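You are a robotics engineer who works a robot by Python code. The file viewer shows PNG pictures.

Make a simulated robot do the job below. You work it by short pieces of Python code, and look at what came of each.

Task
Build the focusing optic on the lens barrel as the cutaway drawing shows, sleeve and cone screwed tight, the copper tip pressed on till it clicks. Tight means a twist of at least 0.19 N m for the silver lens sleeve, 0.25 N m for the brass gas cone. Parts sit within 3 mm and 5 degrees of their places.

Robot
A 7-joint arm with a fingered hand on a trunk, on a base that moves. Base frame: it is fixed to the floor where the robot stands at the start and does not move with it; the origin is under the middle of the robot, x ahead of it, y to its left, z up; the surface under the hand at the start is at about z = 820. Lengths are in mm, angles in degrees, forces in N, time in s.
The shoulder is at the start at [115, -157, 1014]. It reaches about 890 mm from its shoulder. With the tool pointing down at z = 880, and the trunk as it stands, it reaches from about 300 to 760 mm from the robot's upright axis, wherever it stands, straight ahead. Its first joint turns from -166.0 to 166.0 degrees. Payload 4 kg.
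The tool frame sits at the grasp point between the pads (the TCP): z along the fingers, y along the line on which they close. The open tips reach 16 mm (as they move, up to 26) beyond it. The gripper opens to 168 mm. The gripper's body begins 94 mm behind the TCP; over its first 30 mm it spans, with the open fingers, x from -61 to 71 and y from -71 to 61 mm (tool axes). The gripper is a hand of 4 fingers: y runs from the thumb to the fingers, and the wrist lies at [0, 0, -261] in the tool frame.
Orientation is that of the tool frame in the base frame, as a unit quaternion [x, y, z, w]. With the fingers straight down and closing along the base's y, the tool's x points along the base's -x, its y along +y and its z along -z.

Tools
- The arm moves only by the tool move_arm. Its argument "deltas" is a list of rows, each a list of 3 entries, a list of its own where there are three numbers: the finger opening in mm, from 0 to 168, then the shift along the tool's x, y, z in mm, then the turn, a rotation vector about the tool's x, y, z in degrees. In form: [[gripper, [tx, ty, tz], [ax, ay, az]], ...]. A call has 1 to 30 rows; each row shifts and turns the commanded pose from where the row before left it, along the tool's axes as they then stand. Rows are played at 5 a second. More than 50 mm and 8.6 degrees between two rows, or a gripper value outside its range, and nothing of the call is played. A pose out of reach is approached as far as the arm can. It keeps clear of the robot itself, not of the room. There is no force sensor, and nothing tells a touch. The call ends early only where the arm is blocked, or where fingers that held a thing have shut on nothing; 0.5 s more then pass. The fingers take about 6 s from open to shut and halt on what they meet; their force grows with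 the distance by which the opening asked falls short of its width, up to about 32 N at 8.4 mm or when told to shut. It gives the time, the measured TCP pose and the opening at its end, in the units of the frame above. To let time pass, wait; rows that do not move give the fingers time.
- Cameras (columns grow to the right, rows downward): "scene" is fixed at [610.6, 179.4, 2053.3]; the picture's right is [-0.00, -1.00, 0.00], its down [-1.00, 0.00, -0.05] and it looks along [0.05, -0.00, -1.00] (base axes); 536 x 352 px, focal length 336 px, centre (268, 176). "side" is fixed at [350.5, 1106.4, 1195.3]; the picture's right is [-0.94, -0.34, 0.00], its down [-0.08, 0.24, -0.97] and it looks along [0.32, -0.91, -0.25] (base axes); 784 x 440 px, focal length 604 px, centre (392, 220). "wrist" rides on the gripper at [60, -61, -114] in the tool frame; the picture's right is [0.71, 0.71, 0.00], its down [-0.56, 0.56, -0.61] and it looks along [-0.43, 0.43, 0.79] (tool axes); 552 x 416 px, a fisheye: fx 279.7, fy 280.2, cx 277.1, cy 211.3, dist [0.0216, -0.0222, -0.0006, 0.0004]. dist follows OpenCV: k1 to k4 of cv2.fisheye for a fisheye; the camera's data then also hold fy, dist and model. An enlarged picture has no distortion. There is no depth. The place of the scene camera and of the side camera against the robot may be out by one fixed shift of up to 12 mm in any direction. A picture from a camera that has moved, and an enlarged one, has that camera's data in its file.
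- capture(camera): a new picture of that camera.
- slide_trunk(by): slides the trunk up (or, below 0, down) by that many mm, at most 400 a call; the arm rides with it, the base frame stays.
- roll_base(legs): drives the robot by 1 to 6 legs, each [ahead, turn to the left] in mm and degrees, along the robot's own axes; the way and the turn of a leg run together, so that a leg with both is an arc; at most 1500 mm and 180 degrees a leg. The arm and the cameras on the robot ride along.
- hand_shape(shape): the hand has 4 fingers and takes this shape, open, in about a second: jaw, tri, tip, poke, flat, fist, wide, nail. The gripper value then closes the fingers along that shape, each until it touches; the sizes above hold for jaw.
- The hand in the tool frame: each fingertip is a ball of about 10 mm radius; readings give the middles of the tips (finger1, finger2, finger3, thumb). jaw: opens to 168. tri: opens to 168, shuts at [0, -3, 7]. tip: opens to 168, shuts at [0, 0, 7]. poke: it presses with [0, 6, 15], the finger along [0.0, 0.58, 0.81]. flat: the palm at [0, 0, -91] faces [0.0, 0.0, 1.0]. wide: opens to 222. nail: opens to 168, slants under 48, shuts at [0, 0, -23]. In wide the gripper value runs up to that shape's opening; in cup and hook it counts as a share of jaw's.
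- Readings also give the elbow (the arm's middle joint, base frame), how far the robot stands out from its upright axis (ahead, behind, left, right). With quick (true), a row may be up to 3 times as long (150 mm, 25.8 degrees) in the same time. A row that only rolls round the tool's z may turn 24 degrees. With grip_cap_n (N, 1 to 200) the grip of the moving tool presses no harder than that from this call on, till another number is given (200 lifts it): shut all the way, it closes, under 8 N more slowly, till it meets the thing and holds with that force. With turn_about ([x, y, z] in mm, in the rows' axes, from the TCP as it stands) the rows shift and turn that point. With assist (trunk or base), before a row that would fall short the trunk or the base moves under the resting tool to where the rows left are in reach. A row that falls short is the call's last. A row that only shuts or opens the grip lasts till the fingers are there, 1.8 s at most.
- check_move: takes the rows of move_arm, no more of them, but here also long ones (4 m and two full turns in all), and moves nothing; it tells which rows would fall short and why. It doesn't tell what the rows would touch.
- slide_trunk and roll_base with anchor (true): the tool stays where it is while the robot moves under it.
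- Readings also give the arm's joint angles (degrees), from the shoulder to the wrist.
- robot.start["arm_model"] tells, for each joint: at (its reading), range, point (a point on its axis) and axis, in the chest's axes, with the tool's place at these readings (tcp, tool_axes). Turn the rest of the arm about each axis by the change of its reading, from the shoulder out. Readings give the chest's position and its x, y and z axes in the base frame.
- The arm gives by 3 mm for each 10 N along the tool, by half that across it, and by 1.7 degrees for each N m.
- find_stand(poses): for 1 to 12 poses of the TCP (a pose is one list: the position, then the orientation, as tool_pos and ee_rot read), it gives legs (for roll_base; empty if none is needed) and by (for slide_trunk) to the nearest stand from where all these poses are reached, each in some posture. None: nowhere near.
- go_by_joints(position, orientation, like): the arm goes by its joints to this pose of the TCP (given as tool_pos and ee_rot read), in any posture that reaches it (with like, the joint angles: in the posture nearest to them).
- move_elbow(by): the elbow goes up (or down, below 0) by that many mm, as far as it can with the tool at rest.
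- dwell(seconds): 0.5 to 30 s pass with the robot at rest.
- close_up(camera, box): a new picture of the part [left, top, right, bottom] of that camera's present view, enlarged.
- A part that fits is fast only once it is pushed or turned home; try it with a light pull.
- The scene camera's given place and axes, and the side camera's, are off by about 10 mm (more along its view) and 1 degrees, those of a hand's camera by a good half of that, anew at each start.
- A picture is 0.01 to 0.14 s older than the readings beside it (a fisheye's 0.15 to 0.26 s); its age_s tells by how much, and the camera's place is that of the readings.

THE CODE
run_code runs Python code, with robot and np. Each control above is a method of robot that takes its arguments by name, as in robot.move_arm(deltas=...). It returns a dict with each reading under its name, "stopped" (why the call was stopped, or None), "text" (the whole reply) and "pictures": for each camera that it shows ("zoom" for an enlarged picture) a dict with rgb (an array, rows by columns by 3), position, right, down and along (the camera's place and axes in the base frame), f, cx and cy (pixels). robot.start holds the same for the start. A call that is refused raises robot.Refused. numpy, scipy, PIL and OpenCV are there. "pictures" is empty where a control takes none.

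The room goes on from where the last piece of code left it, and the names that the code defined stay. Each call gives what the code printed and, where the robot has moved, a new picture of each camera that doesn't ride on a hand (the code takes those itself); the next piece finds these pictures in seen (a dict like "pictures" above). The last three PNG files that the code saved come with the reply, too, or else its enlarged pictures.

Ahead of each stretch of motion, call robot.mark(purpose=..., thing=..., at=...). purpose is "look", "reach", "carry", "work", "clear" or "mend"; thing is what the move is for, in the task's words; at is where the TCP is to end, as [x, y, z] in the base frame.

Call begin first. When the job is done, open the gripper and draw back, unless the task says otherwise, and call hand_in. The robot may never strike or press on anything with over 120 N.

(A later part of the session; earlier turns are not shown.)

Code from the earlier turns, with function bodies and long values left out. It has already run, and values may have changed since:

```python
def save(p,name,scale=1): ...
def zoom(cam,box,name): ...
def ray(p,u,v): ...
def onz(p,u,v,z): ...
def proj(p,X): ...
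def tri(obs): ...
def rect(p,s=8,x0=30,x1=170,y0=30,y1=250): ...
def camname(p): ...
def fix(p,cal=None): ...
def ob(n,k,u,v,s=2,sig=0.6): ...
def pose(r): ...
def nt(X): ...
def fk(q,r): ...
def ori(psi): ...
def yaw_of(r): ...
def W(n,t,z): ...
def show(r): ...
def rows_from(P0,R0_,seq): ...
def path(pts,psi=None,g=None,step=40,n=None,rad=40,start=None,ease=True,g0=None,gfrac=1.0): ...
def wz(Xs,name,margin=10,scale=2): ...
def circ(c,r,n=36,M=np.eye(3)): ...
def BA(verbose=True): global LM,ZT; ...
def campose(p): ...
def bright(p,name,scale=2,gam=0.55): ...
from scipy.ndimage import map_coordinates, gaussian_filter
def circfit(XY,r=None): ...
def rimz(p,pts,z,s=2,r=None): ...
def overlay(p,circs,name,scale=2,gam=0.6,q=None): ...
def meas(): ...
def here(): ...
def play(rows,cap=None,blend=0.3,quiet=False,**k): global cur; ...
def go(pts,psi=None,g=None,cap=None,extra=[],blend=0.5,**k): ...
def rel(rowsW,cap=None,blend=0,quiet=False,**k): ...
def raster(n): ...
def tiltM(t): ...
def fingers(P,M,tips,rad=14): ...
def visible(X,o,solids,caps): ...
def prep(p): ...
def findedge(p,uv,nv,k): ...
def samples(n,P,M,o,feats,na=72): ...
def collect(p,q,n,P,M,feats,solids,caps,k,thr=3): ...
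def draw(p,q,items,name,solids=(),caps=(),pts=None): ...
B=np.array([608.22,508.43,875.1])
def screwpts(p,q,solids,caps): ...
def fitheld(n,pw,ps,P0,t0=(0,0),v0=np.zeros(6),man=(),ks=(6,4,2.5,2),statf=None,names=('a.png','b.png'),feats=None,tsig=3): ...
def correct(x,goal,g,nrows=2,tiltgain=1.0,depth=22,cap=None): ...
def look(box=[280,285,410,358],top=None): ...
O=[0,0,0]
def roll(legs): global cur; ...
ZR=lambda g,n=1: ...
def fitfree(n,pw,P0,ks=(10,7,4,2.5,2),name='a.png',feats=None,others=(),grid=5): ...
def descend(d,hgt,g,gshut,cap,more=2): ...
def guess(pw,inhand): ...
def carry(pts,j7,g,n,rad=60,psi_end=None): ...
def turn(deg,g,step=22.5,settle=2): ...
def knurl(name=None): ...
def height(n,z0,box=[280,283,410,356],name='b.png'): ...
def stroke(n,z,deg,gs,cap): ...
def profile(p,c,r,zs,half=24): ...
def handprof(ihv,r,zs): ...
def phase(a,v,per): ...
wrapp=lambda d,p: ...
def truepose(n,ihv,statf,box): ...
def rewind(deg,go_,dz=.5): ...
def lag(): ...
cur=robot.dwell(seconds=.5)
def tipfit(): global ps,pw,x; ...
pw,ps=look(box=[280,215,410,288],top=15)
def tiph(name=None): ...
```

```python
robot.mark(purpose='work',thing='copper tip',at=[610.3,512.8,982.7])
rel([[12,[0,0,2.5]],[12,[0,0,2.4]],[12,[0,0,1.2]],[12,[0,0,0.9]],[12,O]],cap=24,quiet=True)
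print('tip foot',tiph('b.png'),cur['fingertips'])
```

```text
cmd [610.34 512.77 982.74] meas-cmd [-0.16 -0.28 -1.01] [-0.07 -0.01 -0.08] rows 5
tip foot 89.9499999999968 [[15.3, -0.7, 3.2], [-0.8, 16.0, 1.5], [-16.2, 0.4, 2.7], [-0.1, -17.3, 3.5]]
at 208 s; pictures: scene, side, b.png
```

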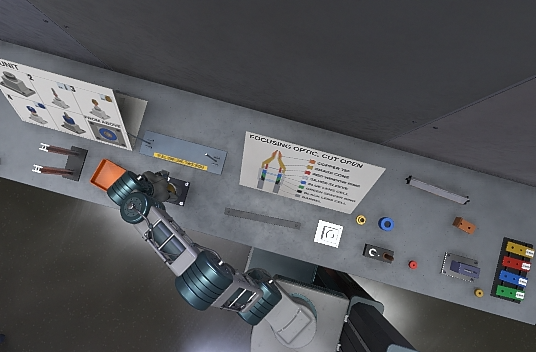

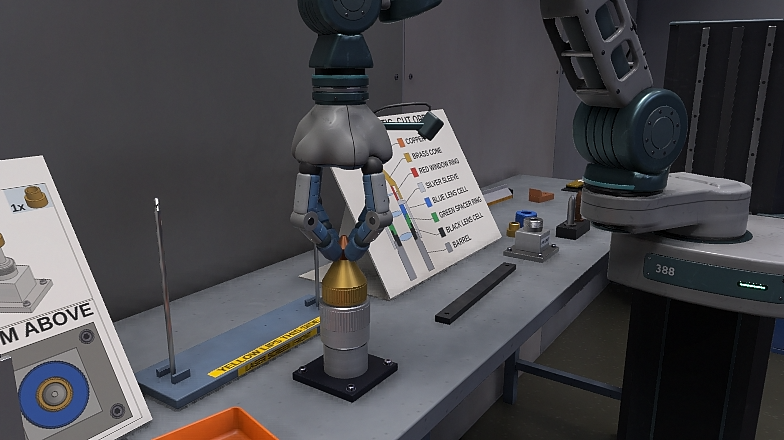

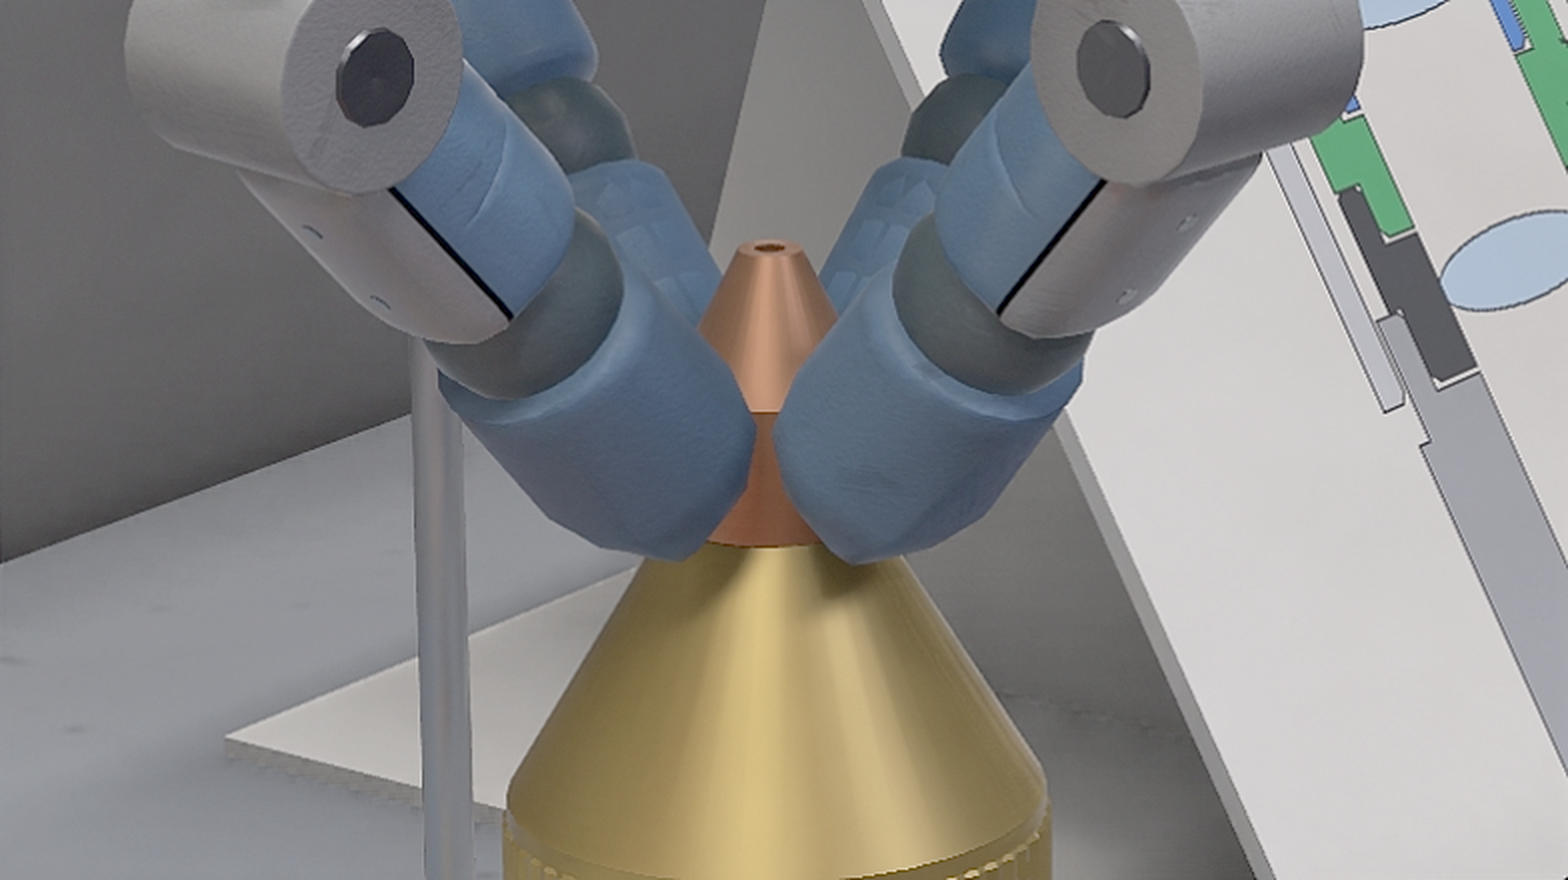

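```python
robot.mark(purpose='reach',thing='brass gas cone',at=[610.2,512,936.3])
rel([[12,[0,0,-1.7]],[46,O],[65,[0,-0.2,-3]],[65,[0,-0.2,-6]],[65,[-0.1,-0.2,-9]],[65,[0,-0.1,-10]],[65,[0,0,-9]],[65,[0,0,-5.5]],[65,[0,0,-2.2]],[65,O]],cap=14)
print('tip foot',tiph())
pw,ps=look(box=[260,230,430,326],top=25)
bright(pw,'a.png'); bright(ps,'b.png'); print(lag())
```

```text
t 210.7 pos [610.  509.7 936.6] nt [457.29 650.21] yaw -22.26 tilt [ 0.07 -0.25] w 65.8 stopped None
  q [28.6, -0.2, 28.8, 90.8, 0.6, 60.6, -22.2] tips [[42.2, -0.3, 6.0], [-0.1, 41.8, 6.7], [-41.9, -0.2, 5.6], [-0.1, -42.1, 5.6]] base [185.7, 31.2, 74.5] chest [182.0, 30.8, 1093.8]
  cmd [610.24 512.07 936.34] meas-cmd [-0.42 -2.02 -0.28] [-0.12 -0.06 -0.09] rows 10
tip foot 90.04999999999683
-0.09031139809551772
at 211 s; pictures: scene, side, a.png, b.png
```

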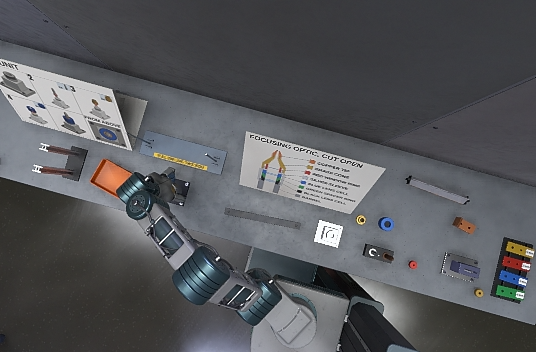

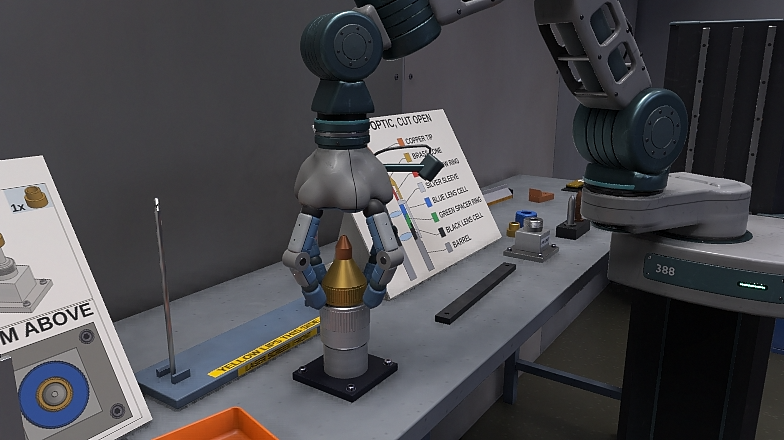

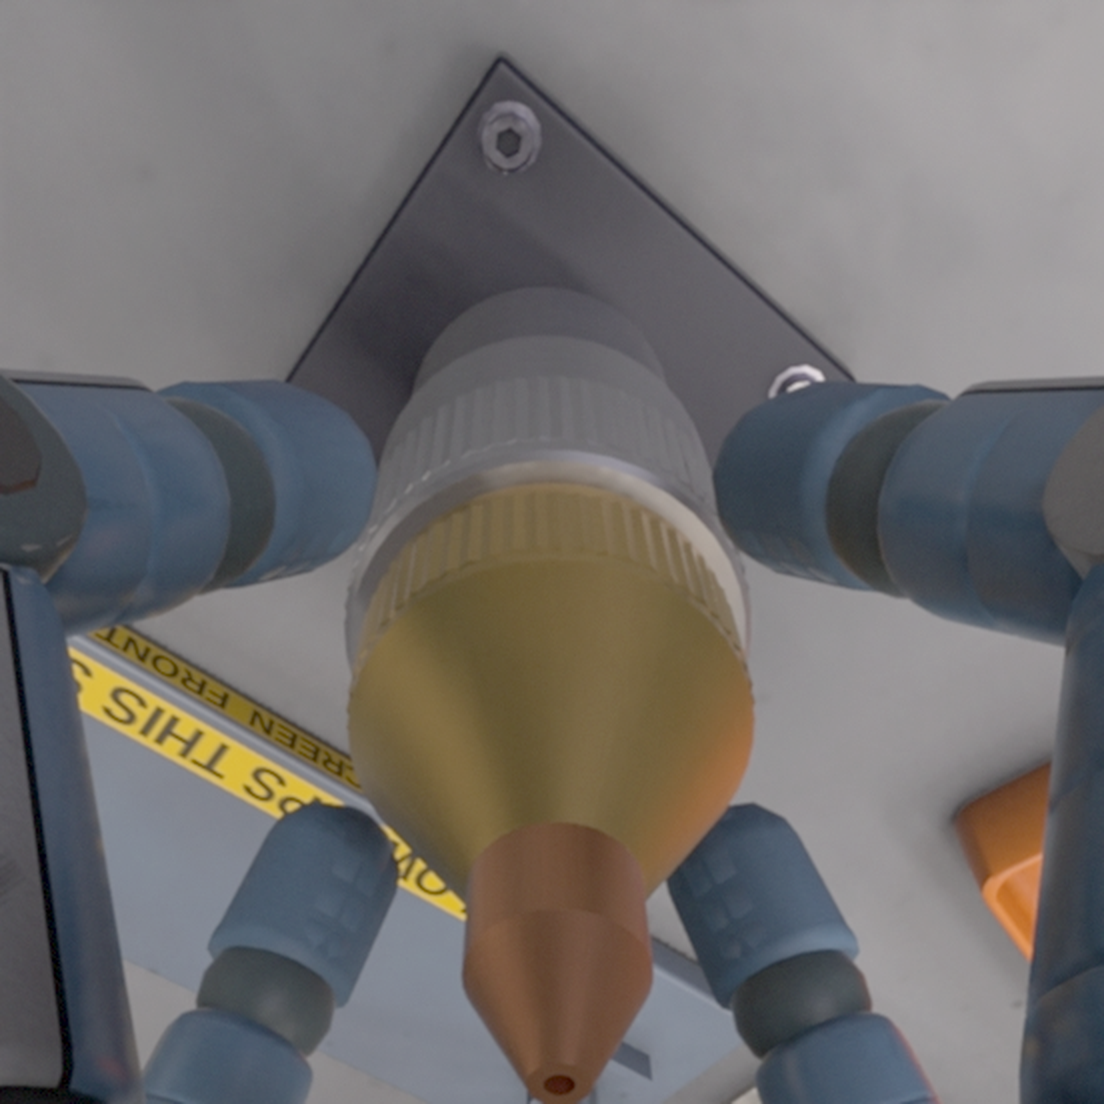

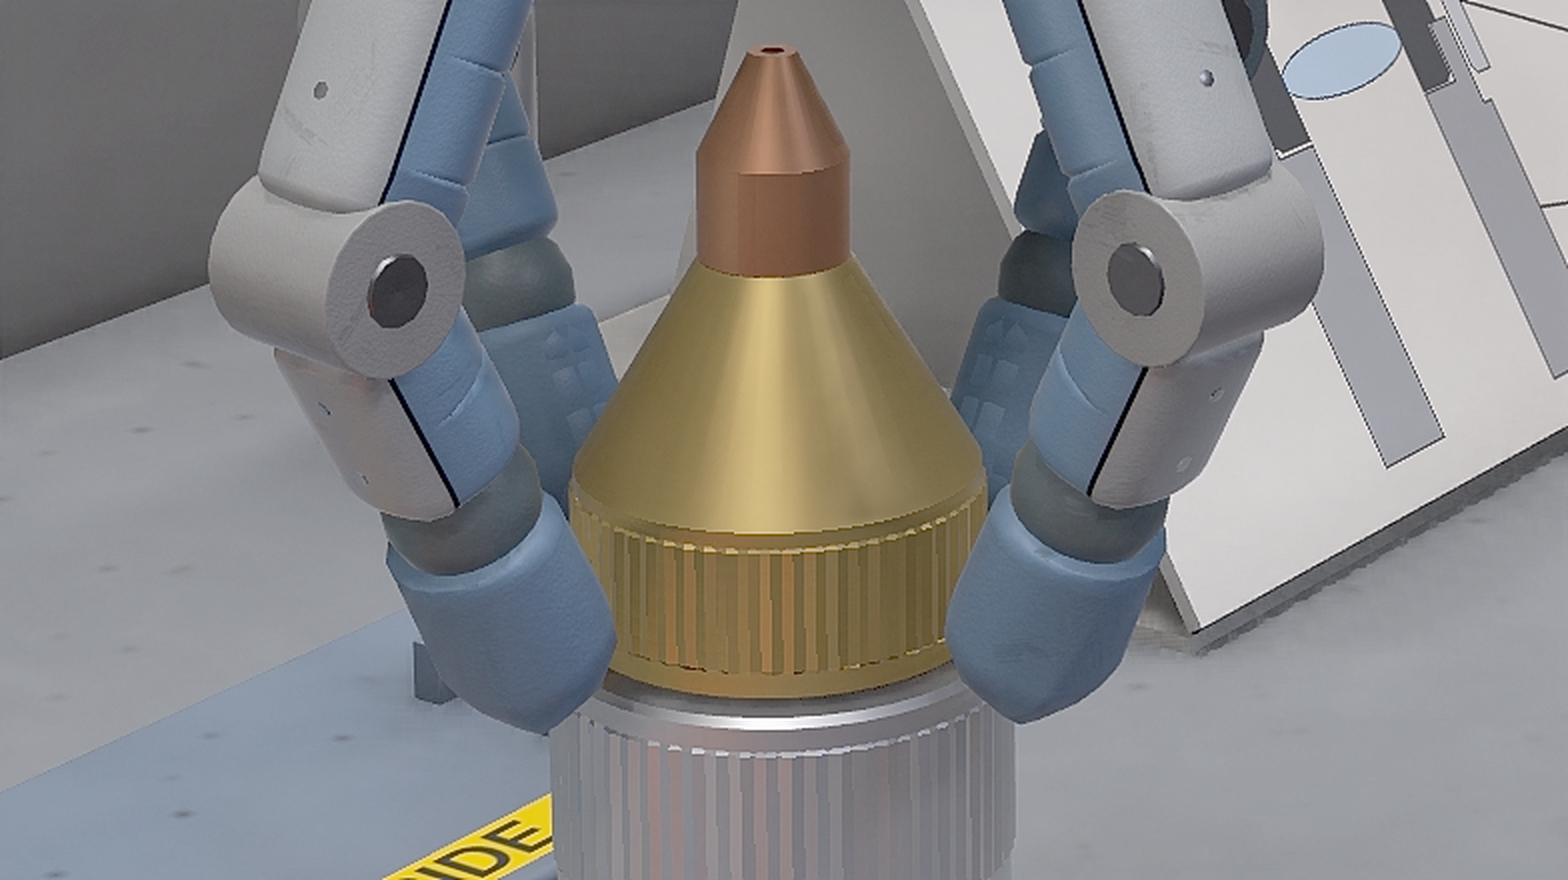

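```python
from scipy.ndimage import gaussian_filter1d
angs=np.arange(-35,35,0.1)
def knurl():
    ps=robot.close_up(camera='side',box=[280,270,410,343])['pictures']['zoom']; q=fix(ps); im=ps['rgb'].astype(float); out=[]
    for r,zz in((25.9,np.arange(48,57,.25)),(29,np.arange(14,23,.25))):
        a=np.radians(113.3+angs)
        out.append(np.array([[map_coordinates(im[...,c],(proj(q,B+np.c_[r*np.cos(a),r*np.sin(a),0*a+z])-.5).T[::-1],order=1) for c in range(3)] for z in zz]).transpose(0,2,1))
    return out
def kshift(a,b):
    res=[]
    for u,v in zip(a,b):
        u=u.mean(0);v=v.mean(0); u=u-gaussian_filter1d(u,40,axis=0); v=v-gaussian_filter1d(v,40,axis=0)
        ss=np.arange(-45,46); c=[(u[50:-50]*np.roll(v,-s,0)[50:-50]).sum() for s in ss]; res.append(round(ss[np.argmax(c)]*.1,1))
    return res
K=[knurl()]
robot.mark(purpose='work',thing='brass gas cone',at=[610.2,512,936.3])
play([[42,O,O]]+ZR(42,2),cap=14,blend=0,quiet=True); K.append(knurl()); print('lag',round(lag(),2),'knurl',kshift(K[-2],K[-1]),cur['fingertips'])
for k in range(2):
    play(turn(2,42,settle=1),cap=14,blend=0,quiet=True); K.append(knurl()); l=lag(); print('lag',round(l,2),'knurl',kshift(K[-2],K[-1]),cur['fingertips'],cur['joint angles'])
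    if l>0.9: break
from PIL import Image
im=np.vstack([k[0] for k in K]+[k[1] for k in K]); im=np.clip(im/np.percentile(im,99.5),0,1)**.8*255
Image.fromarray(im.astype('uint8')).resize((1400,im.shape[0]*2)).save('a.png')
```

```text
cmd [610.24 512.07 936.34] meas-cmd [-0.62 -1.41 -0.95] [-0.05 -0.08  0.12] rows 3
lag 0.12 knurl [np.float64(0.1), np.float64(0.0)] [[33.3, -0.5, 6.0], [-0.3, 33.8, 6.1], [-31.9, 0.1, 5.6], [0.3, -31.0, 5.6]]
  cmd [610.24 512.07 936.34] meas-cmd [-0.53 -1.49 -0.62] [ 0.14 -0.11  0.6 ] rows 2
lag 0.6 knurl [np.float64(-0.1), np.float64(0.0)] [[33.3, -0.5, 6.0], [0.1, 33.9, 5.7], [-31.9, 0.1, 5.6], [0.3, -31.0, 5.6]] [28.4, 0.1, 28.6, 91.1, 0.3, 60.2, -20.8]
  cmd [610.24 512.07 936.34] meas-cmd [-0.12 -1.95 -0.99] [ 0.11 -0.2   0.98] rows 2
lag 0.98 knurl [np.float64(-0.3), np.float64(0.0)] [[33.3, -0.5, 6.0], [0.1, 33.9, 5.7], [-31.9, 0.1, 5.6], [0.3, -31.0, 5.6]] [28.2, 0.4, 28.5, 91.2, 0.2, 60.0, -19.2]
at 213 s; pictures: scene, side, a.png
```

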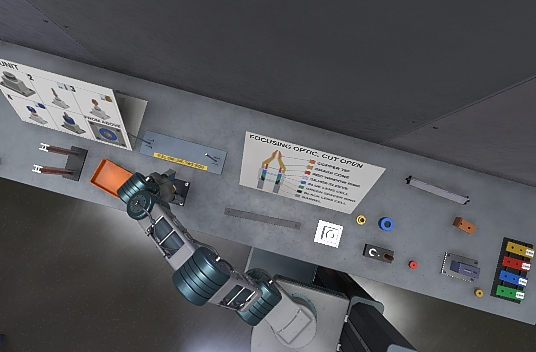

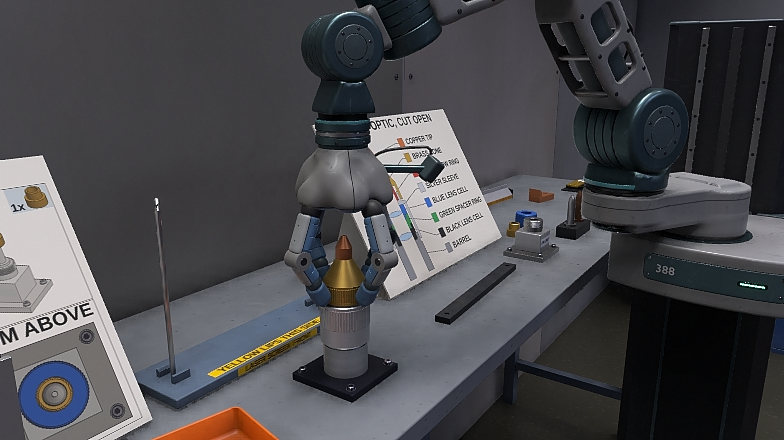

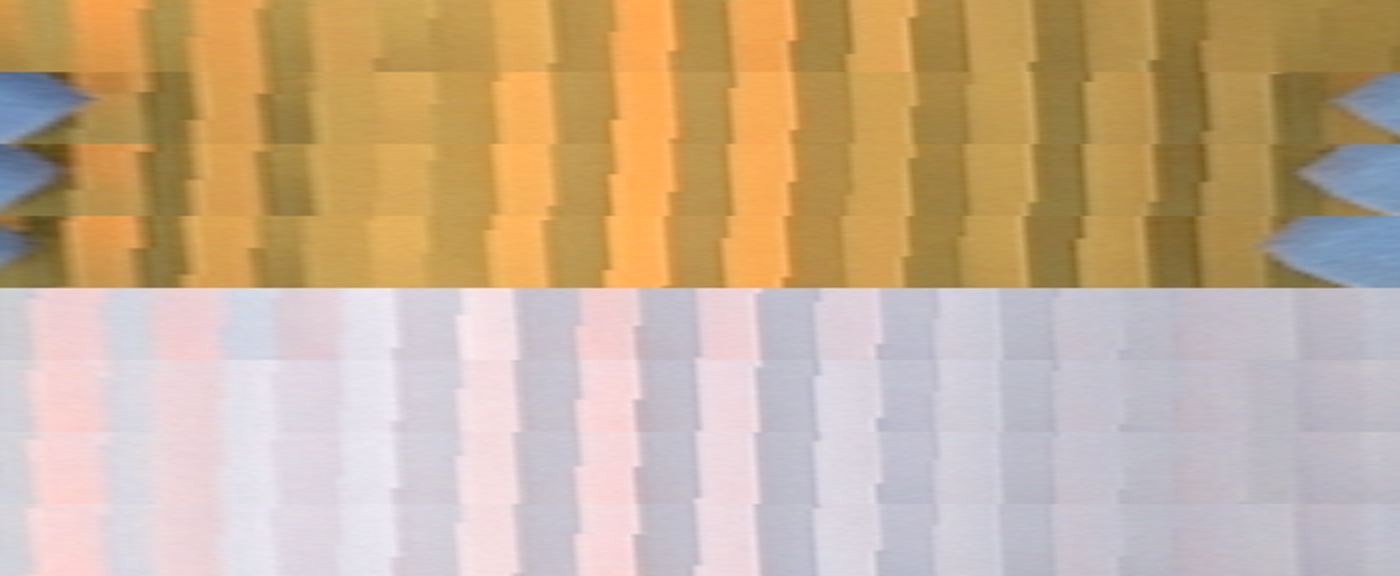

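```python
end=W(450,590,1120)
robot.mark(purpose='clear',thing='focusing optic',at=[float(v) for v in end])
P,_,psi=here()
rows=[[72,O,O]]+path([P+[0,0,125],end],psi=psi,g=80,start=here(),step=32,rad=30)
print(robot.check_move(deltas=rows)['text'])
play(rows+ZR(80,1),cap=14,blend=0.5)
print('tip foot',tiph())
height('cone',41.9,box=[280,240,410,313],name=None); height('sleeve',-7.8,box=[280,290,410,363],name=None)
height('tip',89.9,box=[280,215,410,288],name=None)
p=robot.close_up(camera='side',box=[185,225,505,405])['pictures']['zoom']; bright(p,'a.png')
p=robot.close_up(camera='side',box=[270,110,570,295])['pictures']['zoom']; bright(p,'b.png')
s0=robot.start['pictures']['scene']['rgb']; s1=robot.capture(camera='scene')['pictures']['scene']['rgb']
Image.fromarray(np.vstack([s0,s1]).astype('uint8')).resize((1072,1408),Image.LANCZOS).save('c.png')
```

```text
every row is in reach
fingertips at the last pose, as now bent (base frame): [[558.0, 467.0, 1113.0], [602.0, 482.0, 1113.0], [616.0, 438.0, 1113.0], [574.0, 425.0, 1113.0]]
t 216.9 pos [ 588.7  453.2 1119.1] nt [451.34 590.12] yaw -25.88 tilt [0.25 0.06] w 80.1 stopped None
  q [32.0, -1.7, 9.9, 80.5, 3.1, 89.4, -23.2] tips [[49.4, 0.0, 5.6], [0.6, 48.8, 5.9], [-49.4, 0.4, 6.0], [0.8, -49.3, 6.7]] base [185.7, 31.2, 74.5] chest [182.2, 30.7, 1093.4]
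  cmd [ 587.37  453.43 1120.  ] meas-cmd [ 0.42 -0.32 -0.82] [ 0.07 -0.17  0.37] rows 11
tip foot 90.04999999999683
cone side offset -0.08 height 41.95 124 0.26
sleeve side offset -0.03 height -7.78 113 0.48
tip side offset -0.19 height 90.02 240 0.28
at 217 s; pictures: scene, side, a.png, b.png, c.png
```

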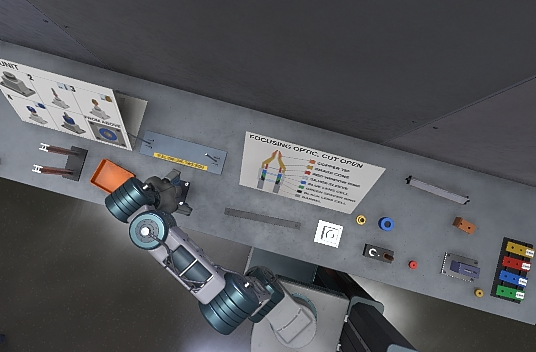

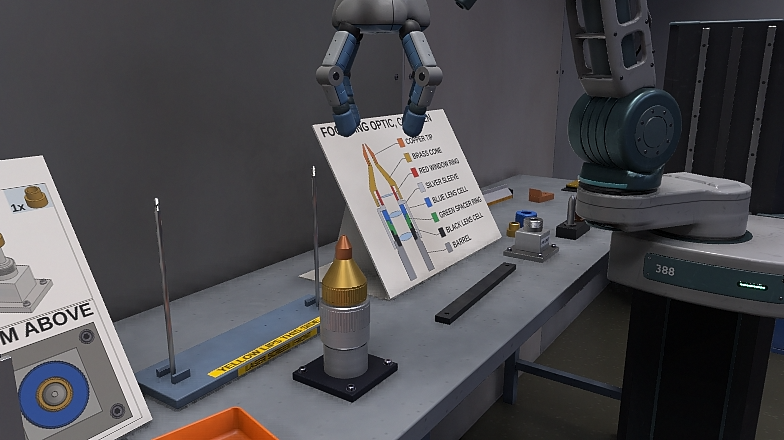

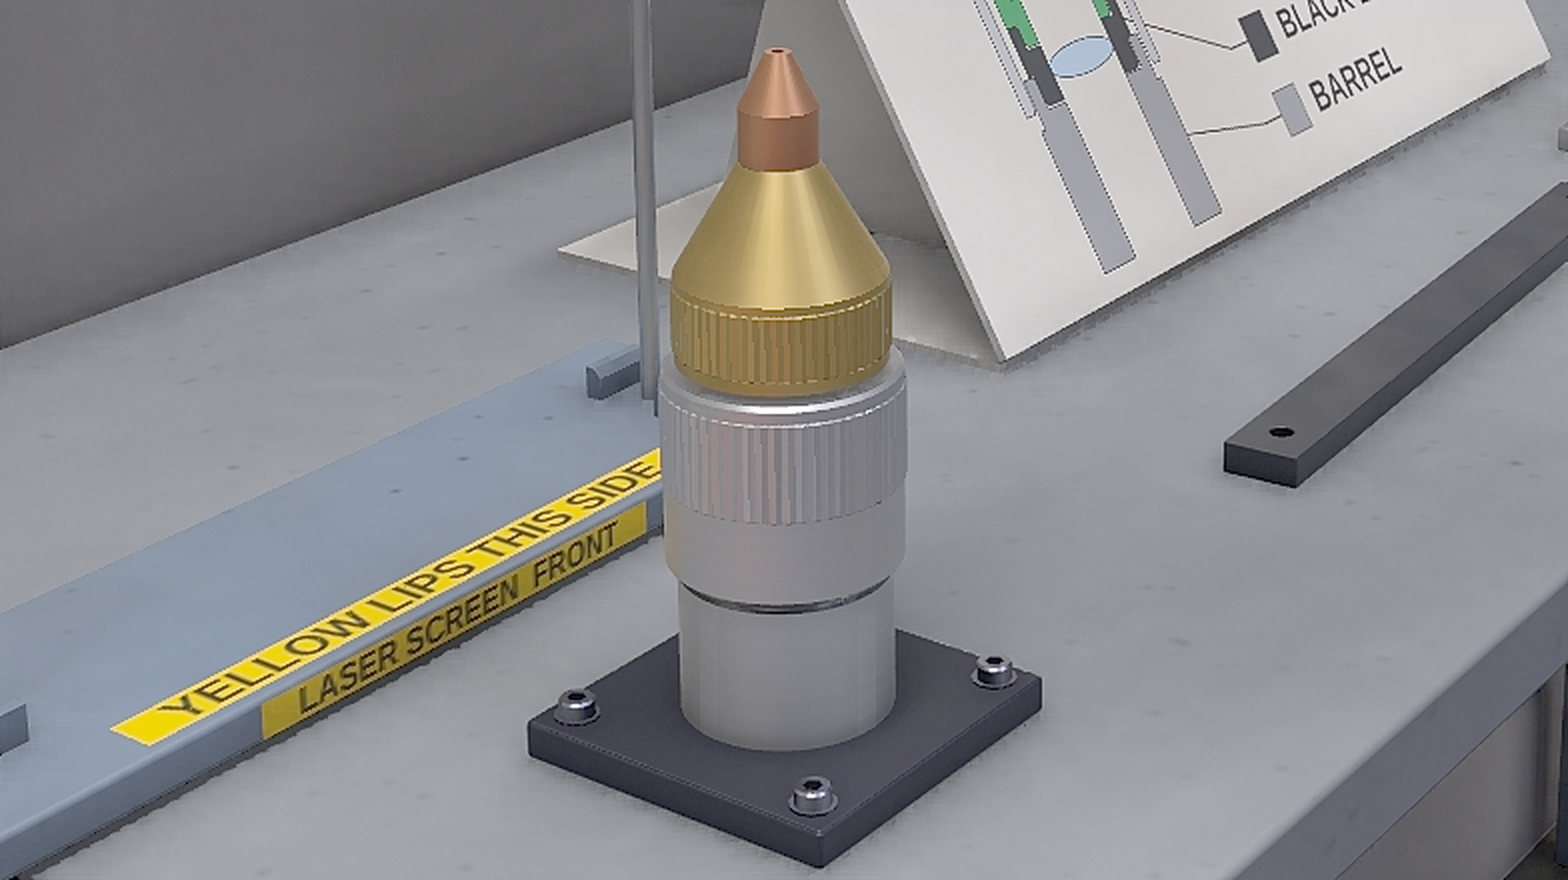

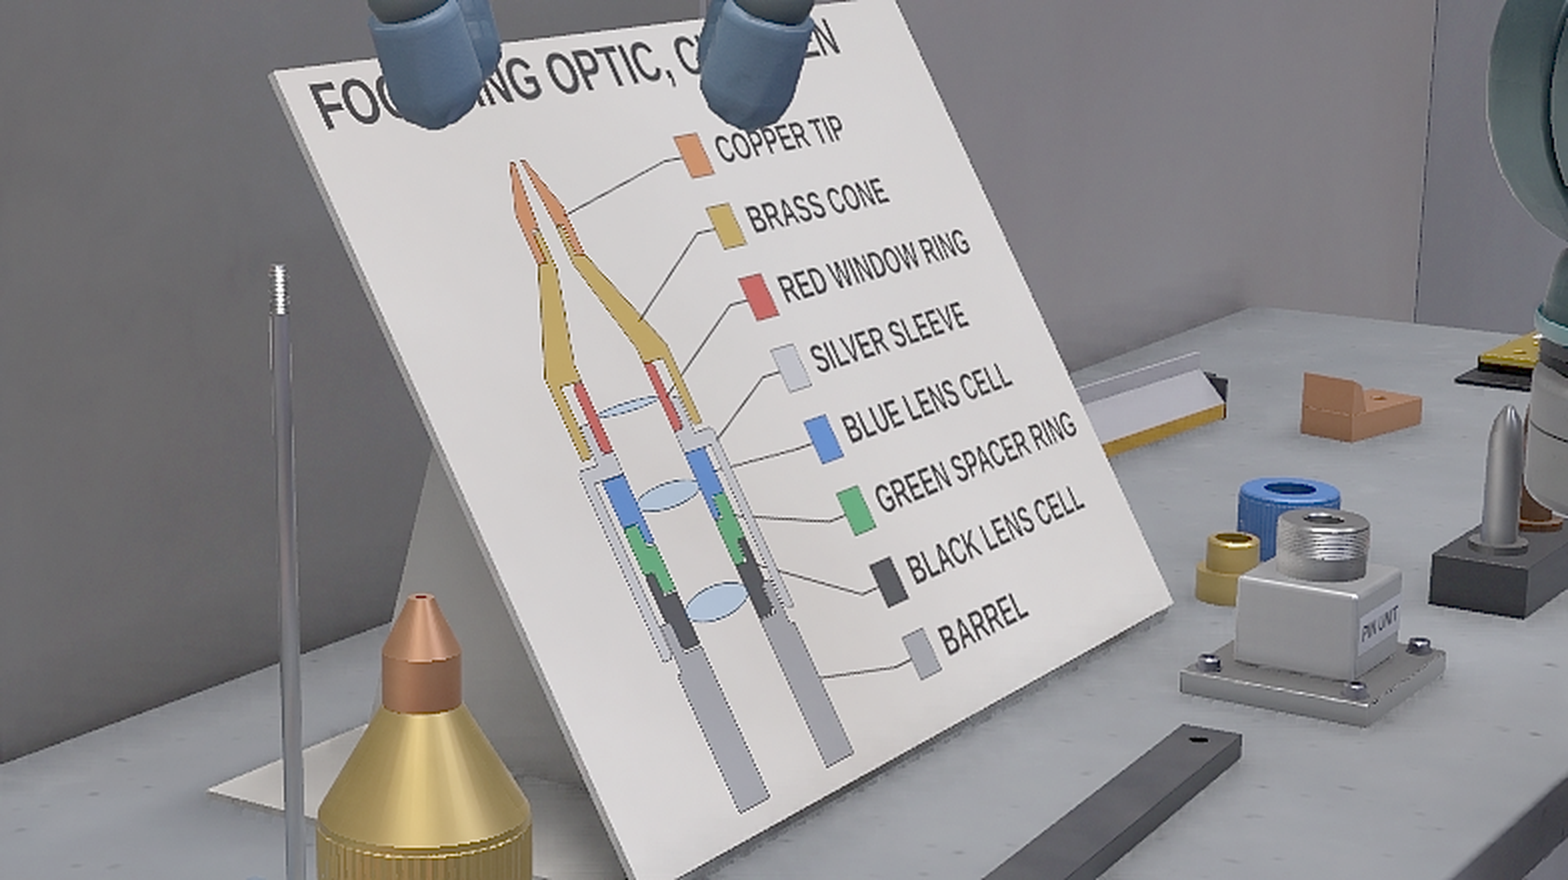

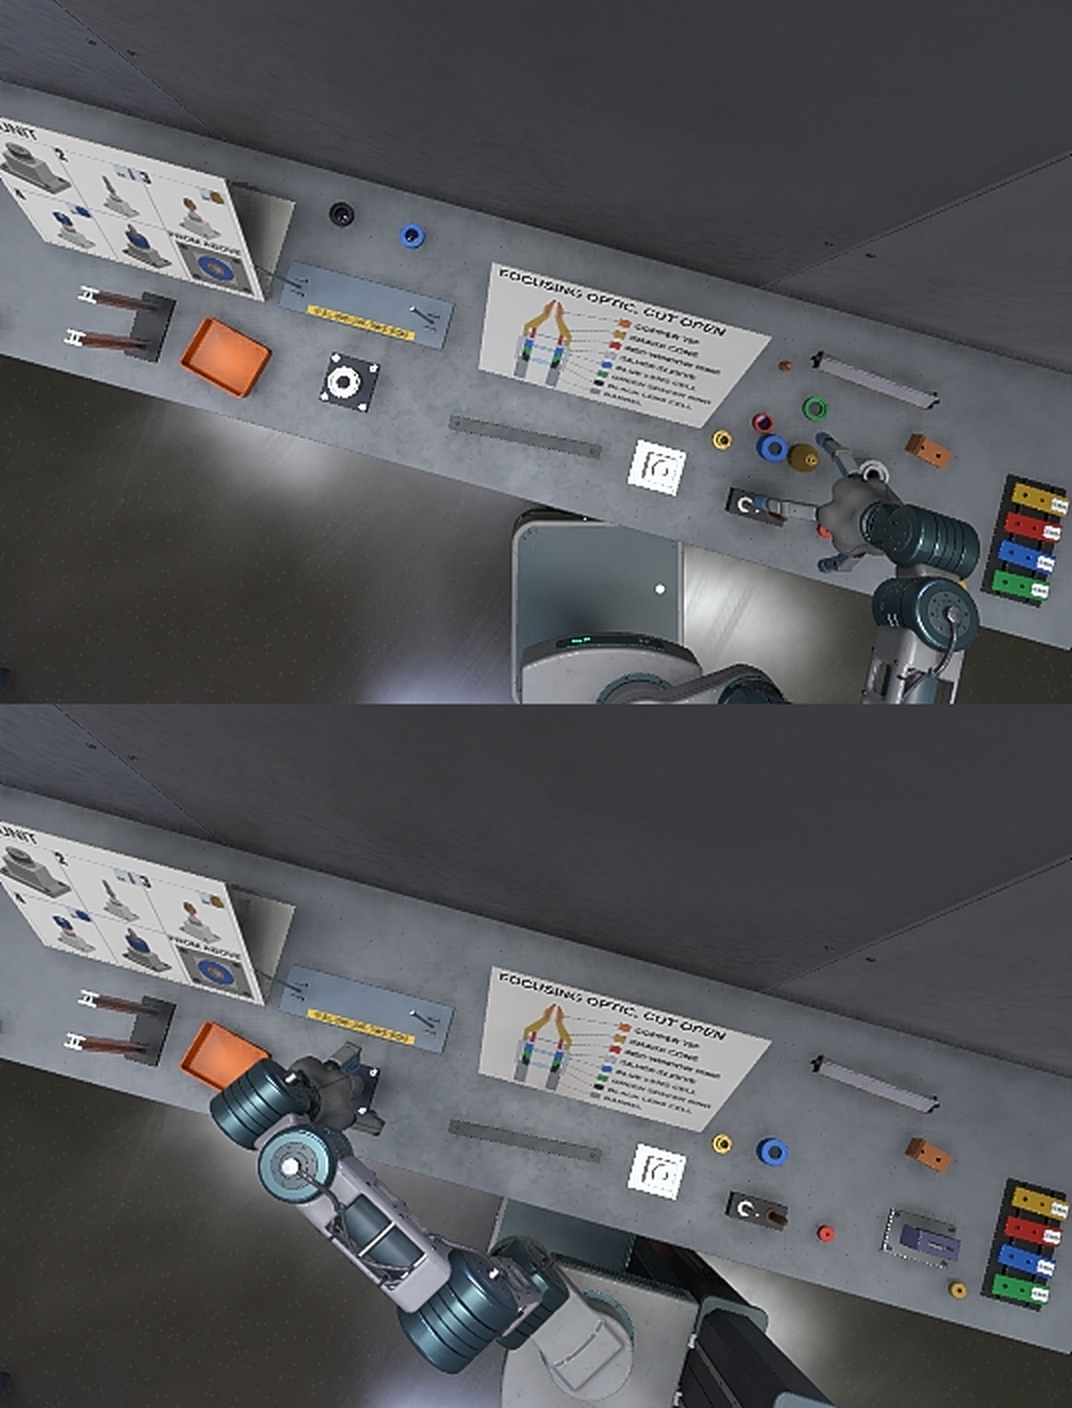

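Request:
hand_in()

```text
Handed in.
```

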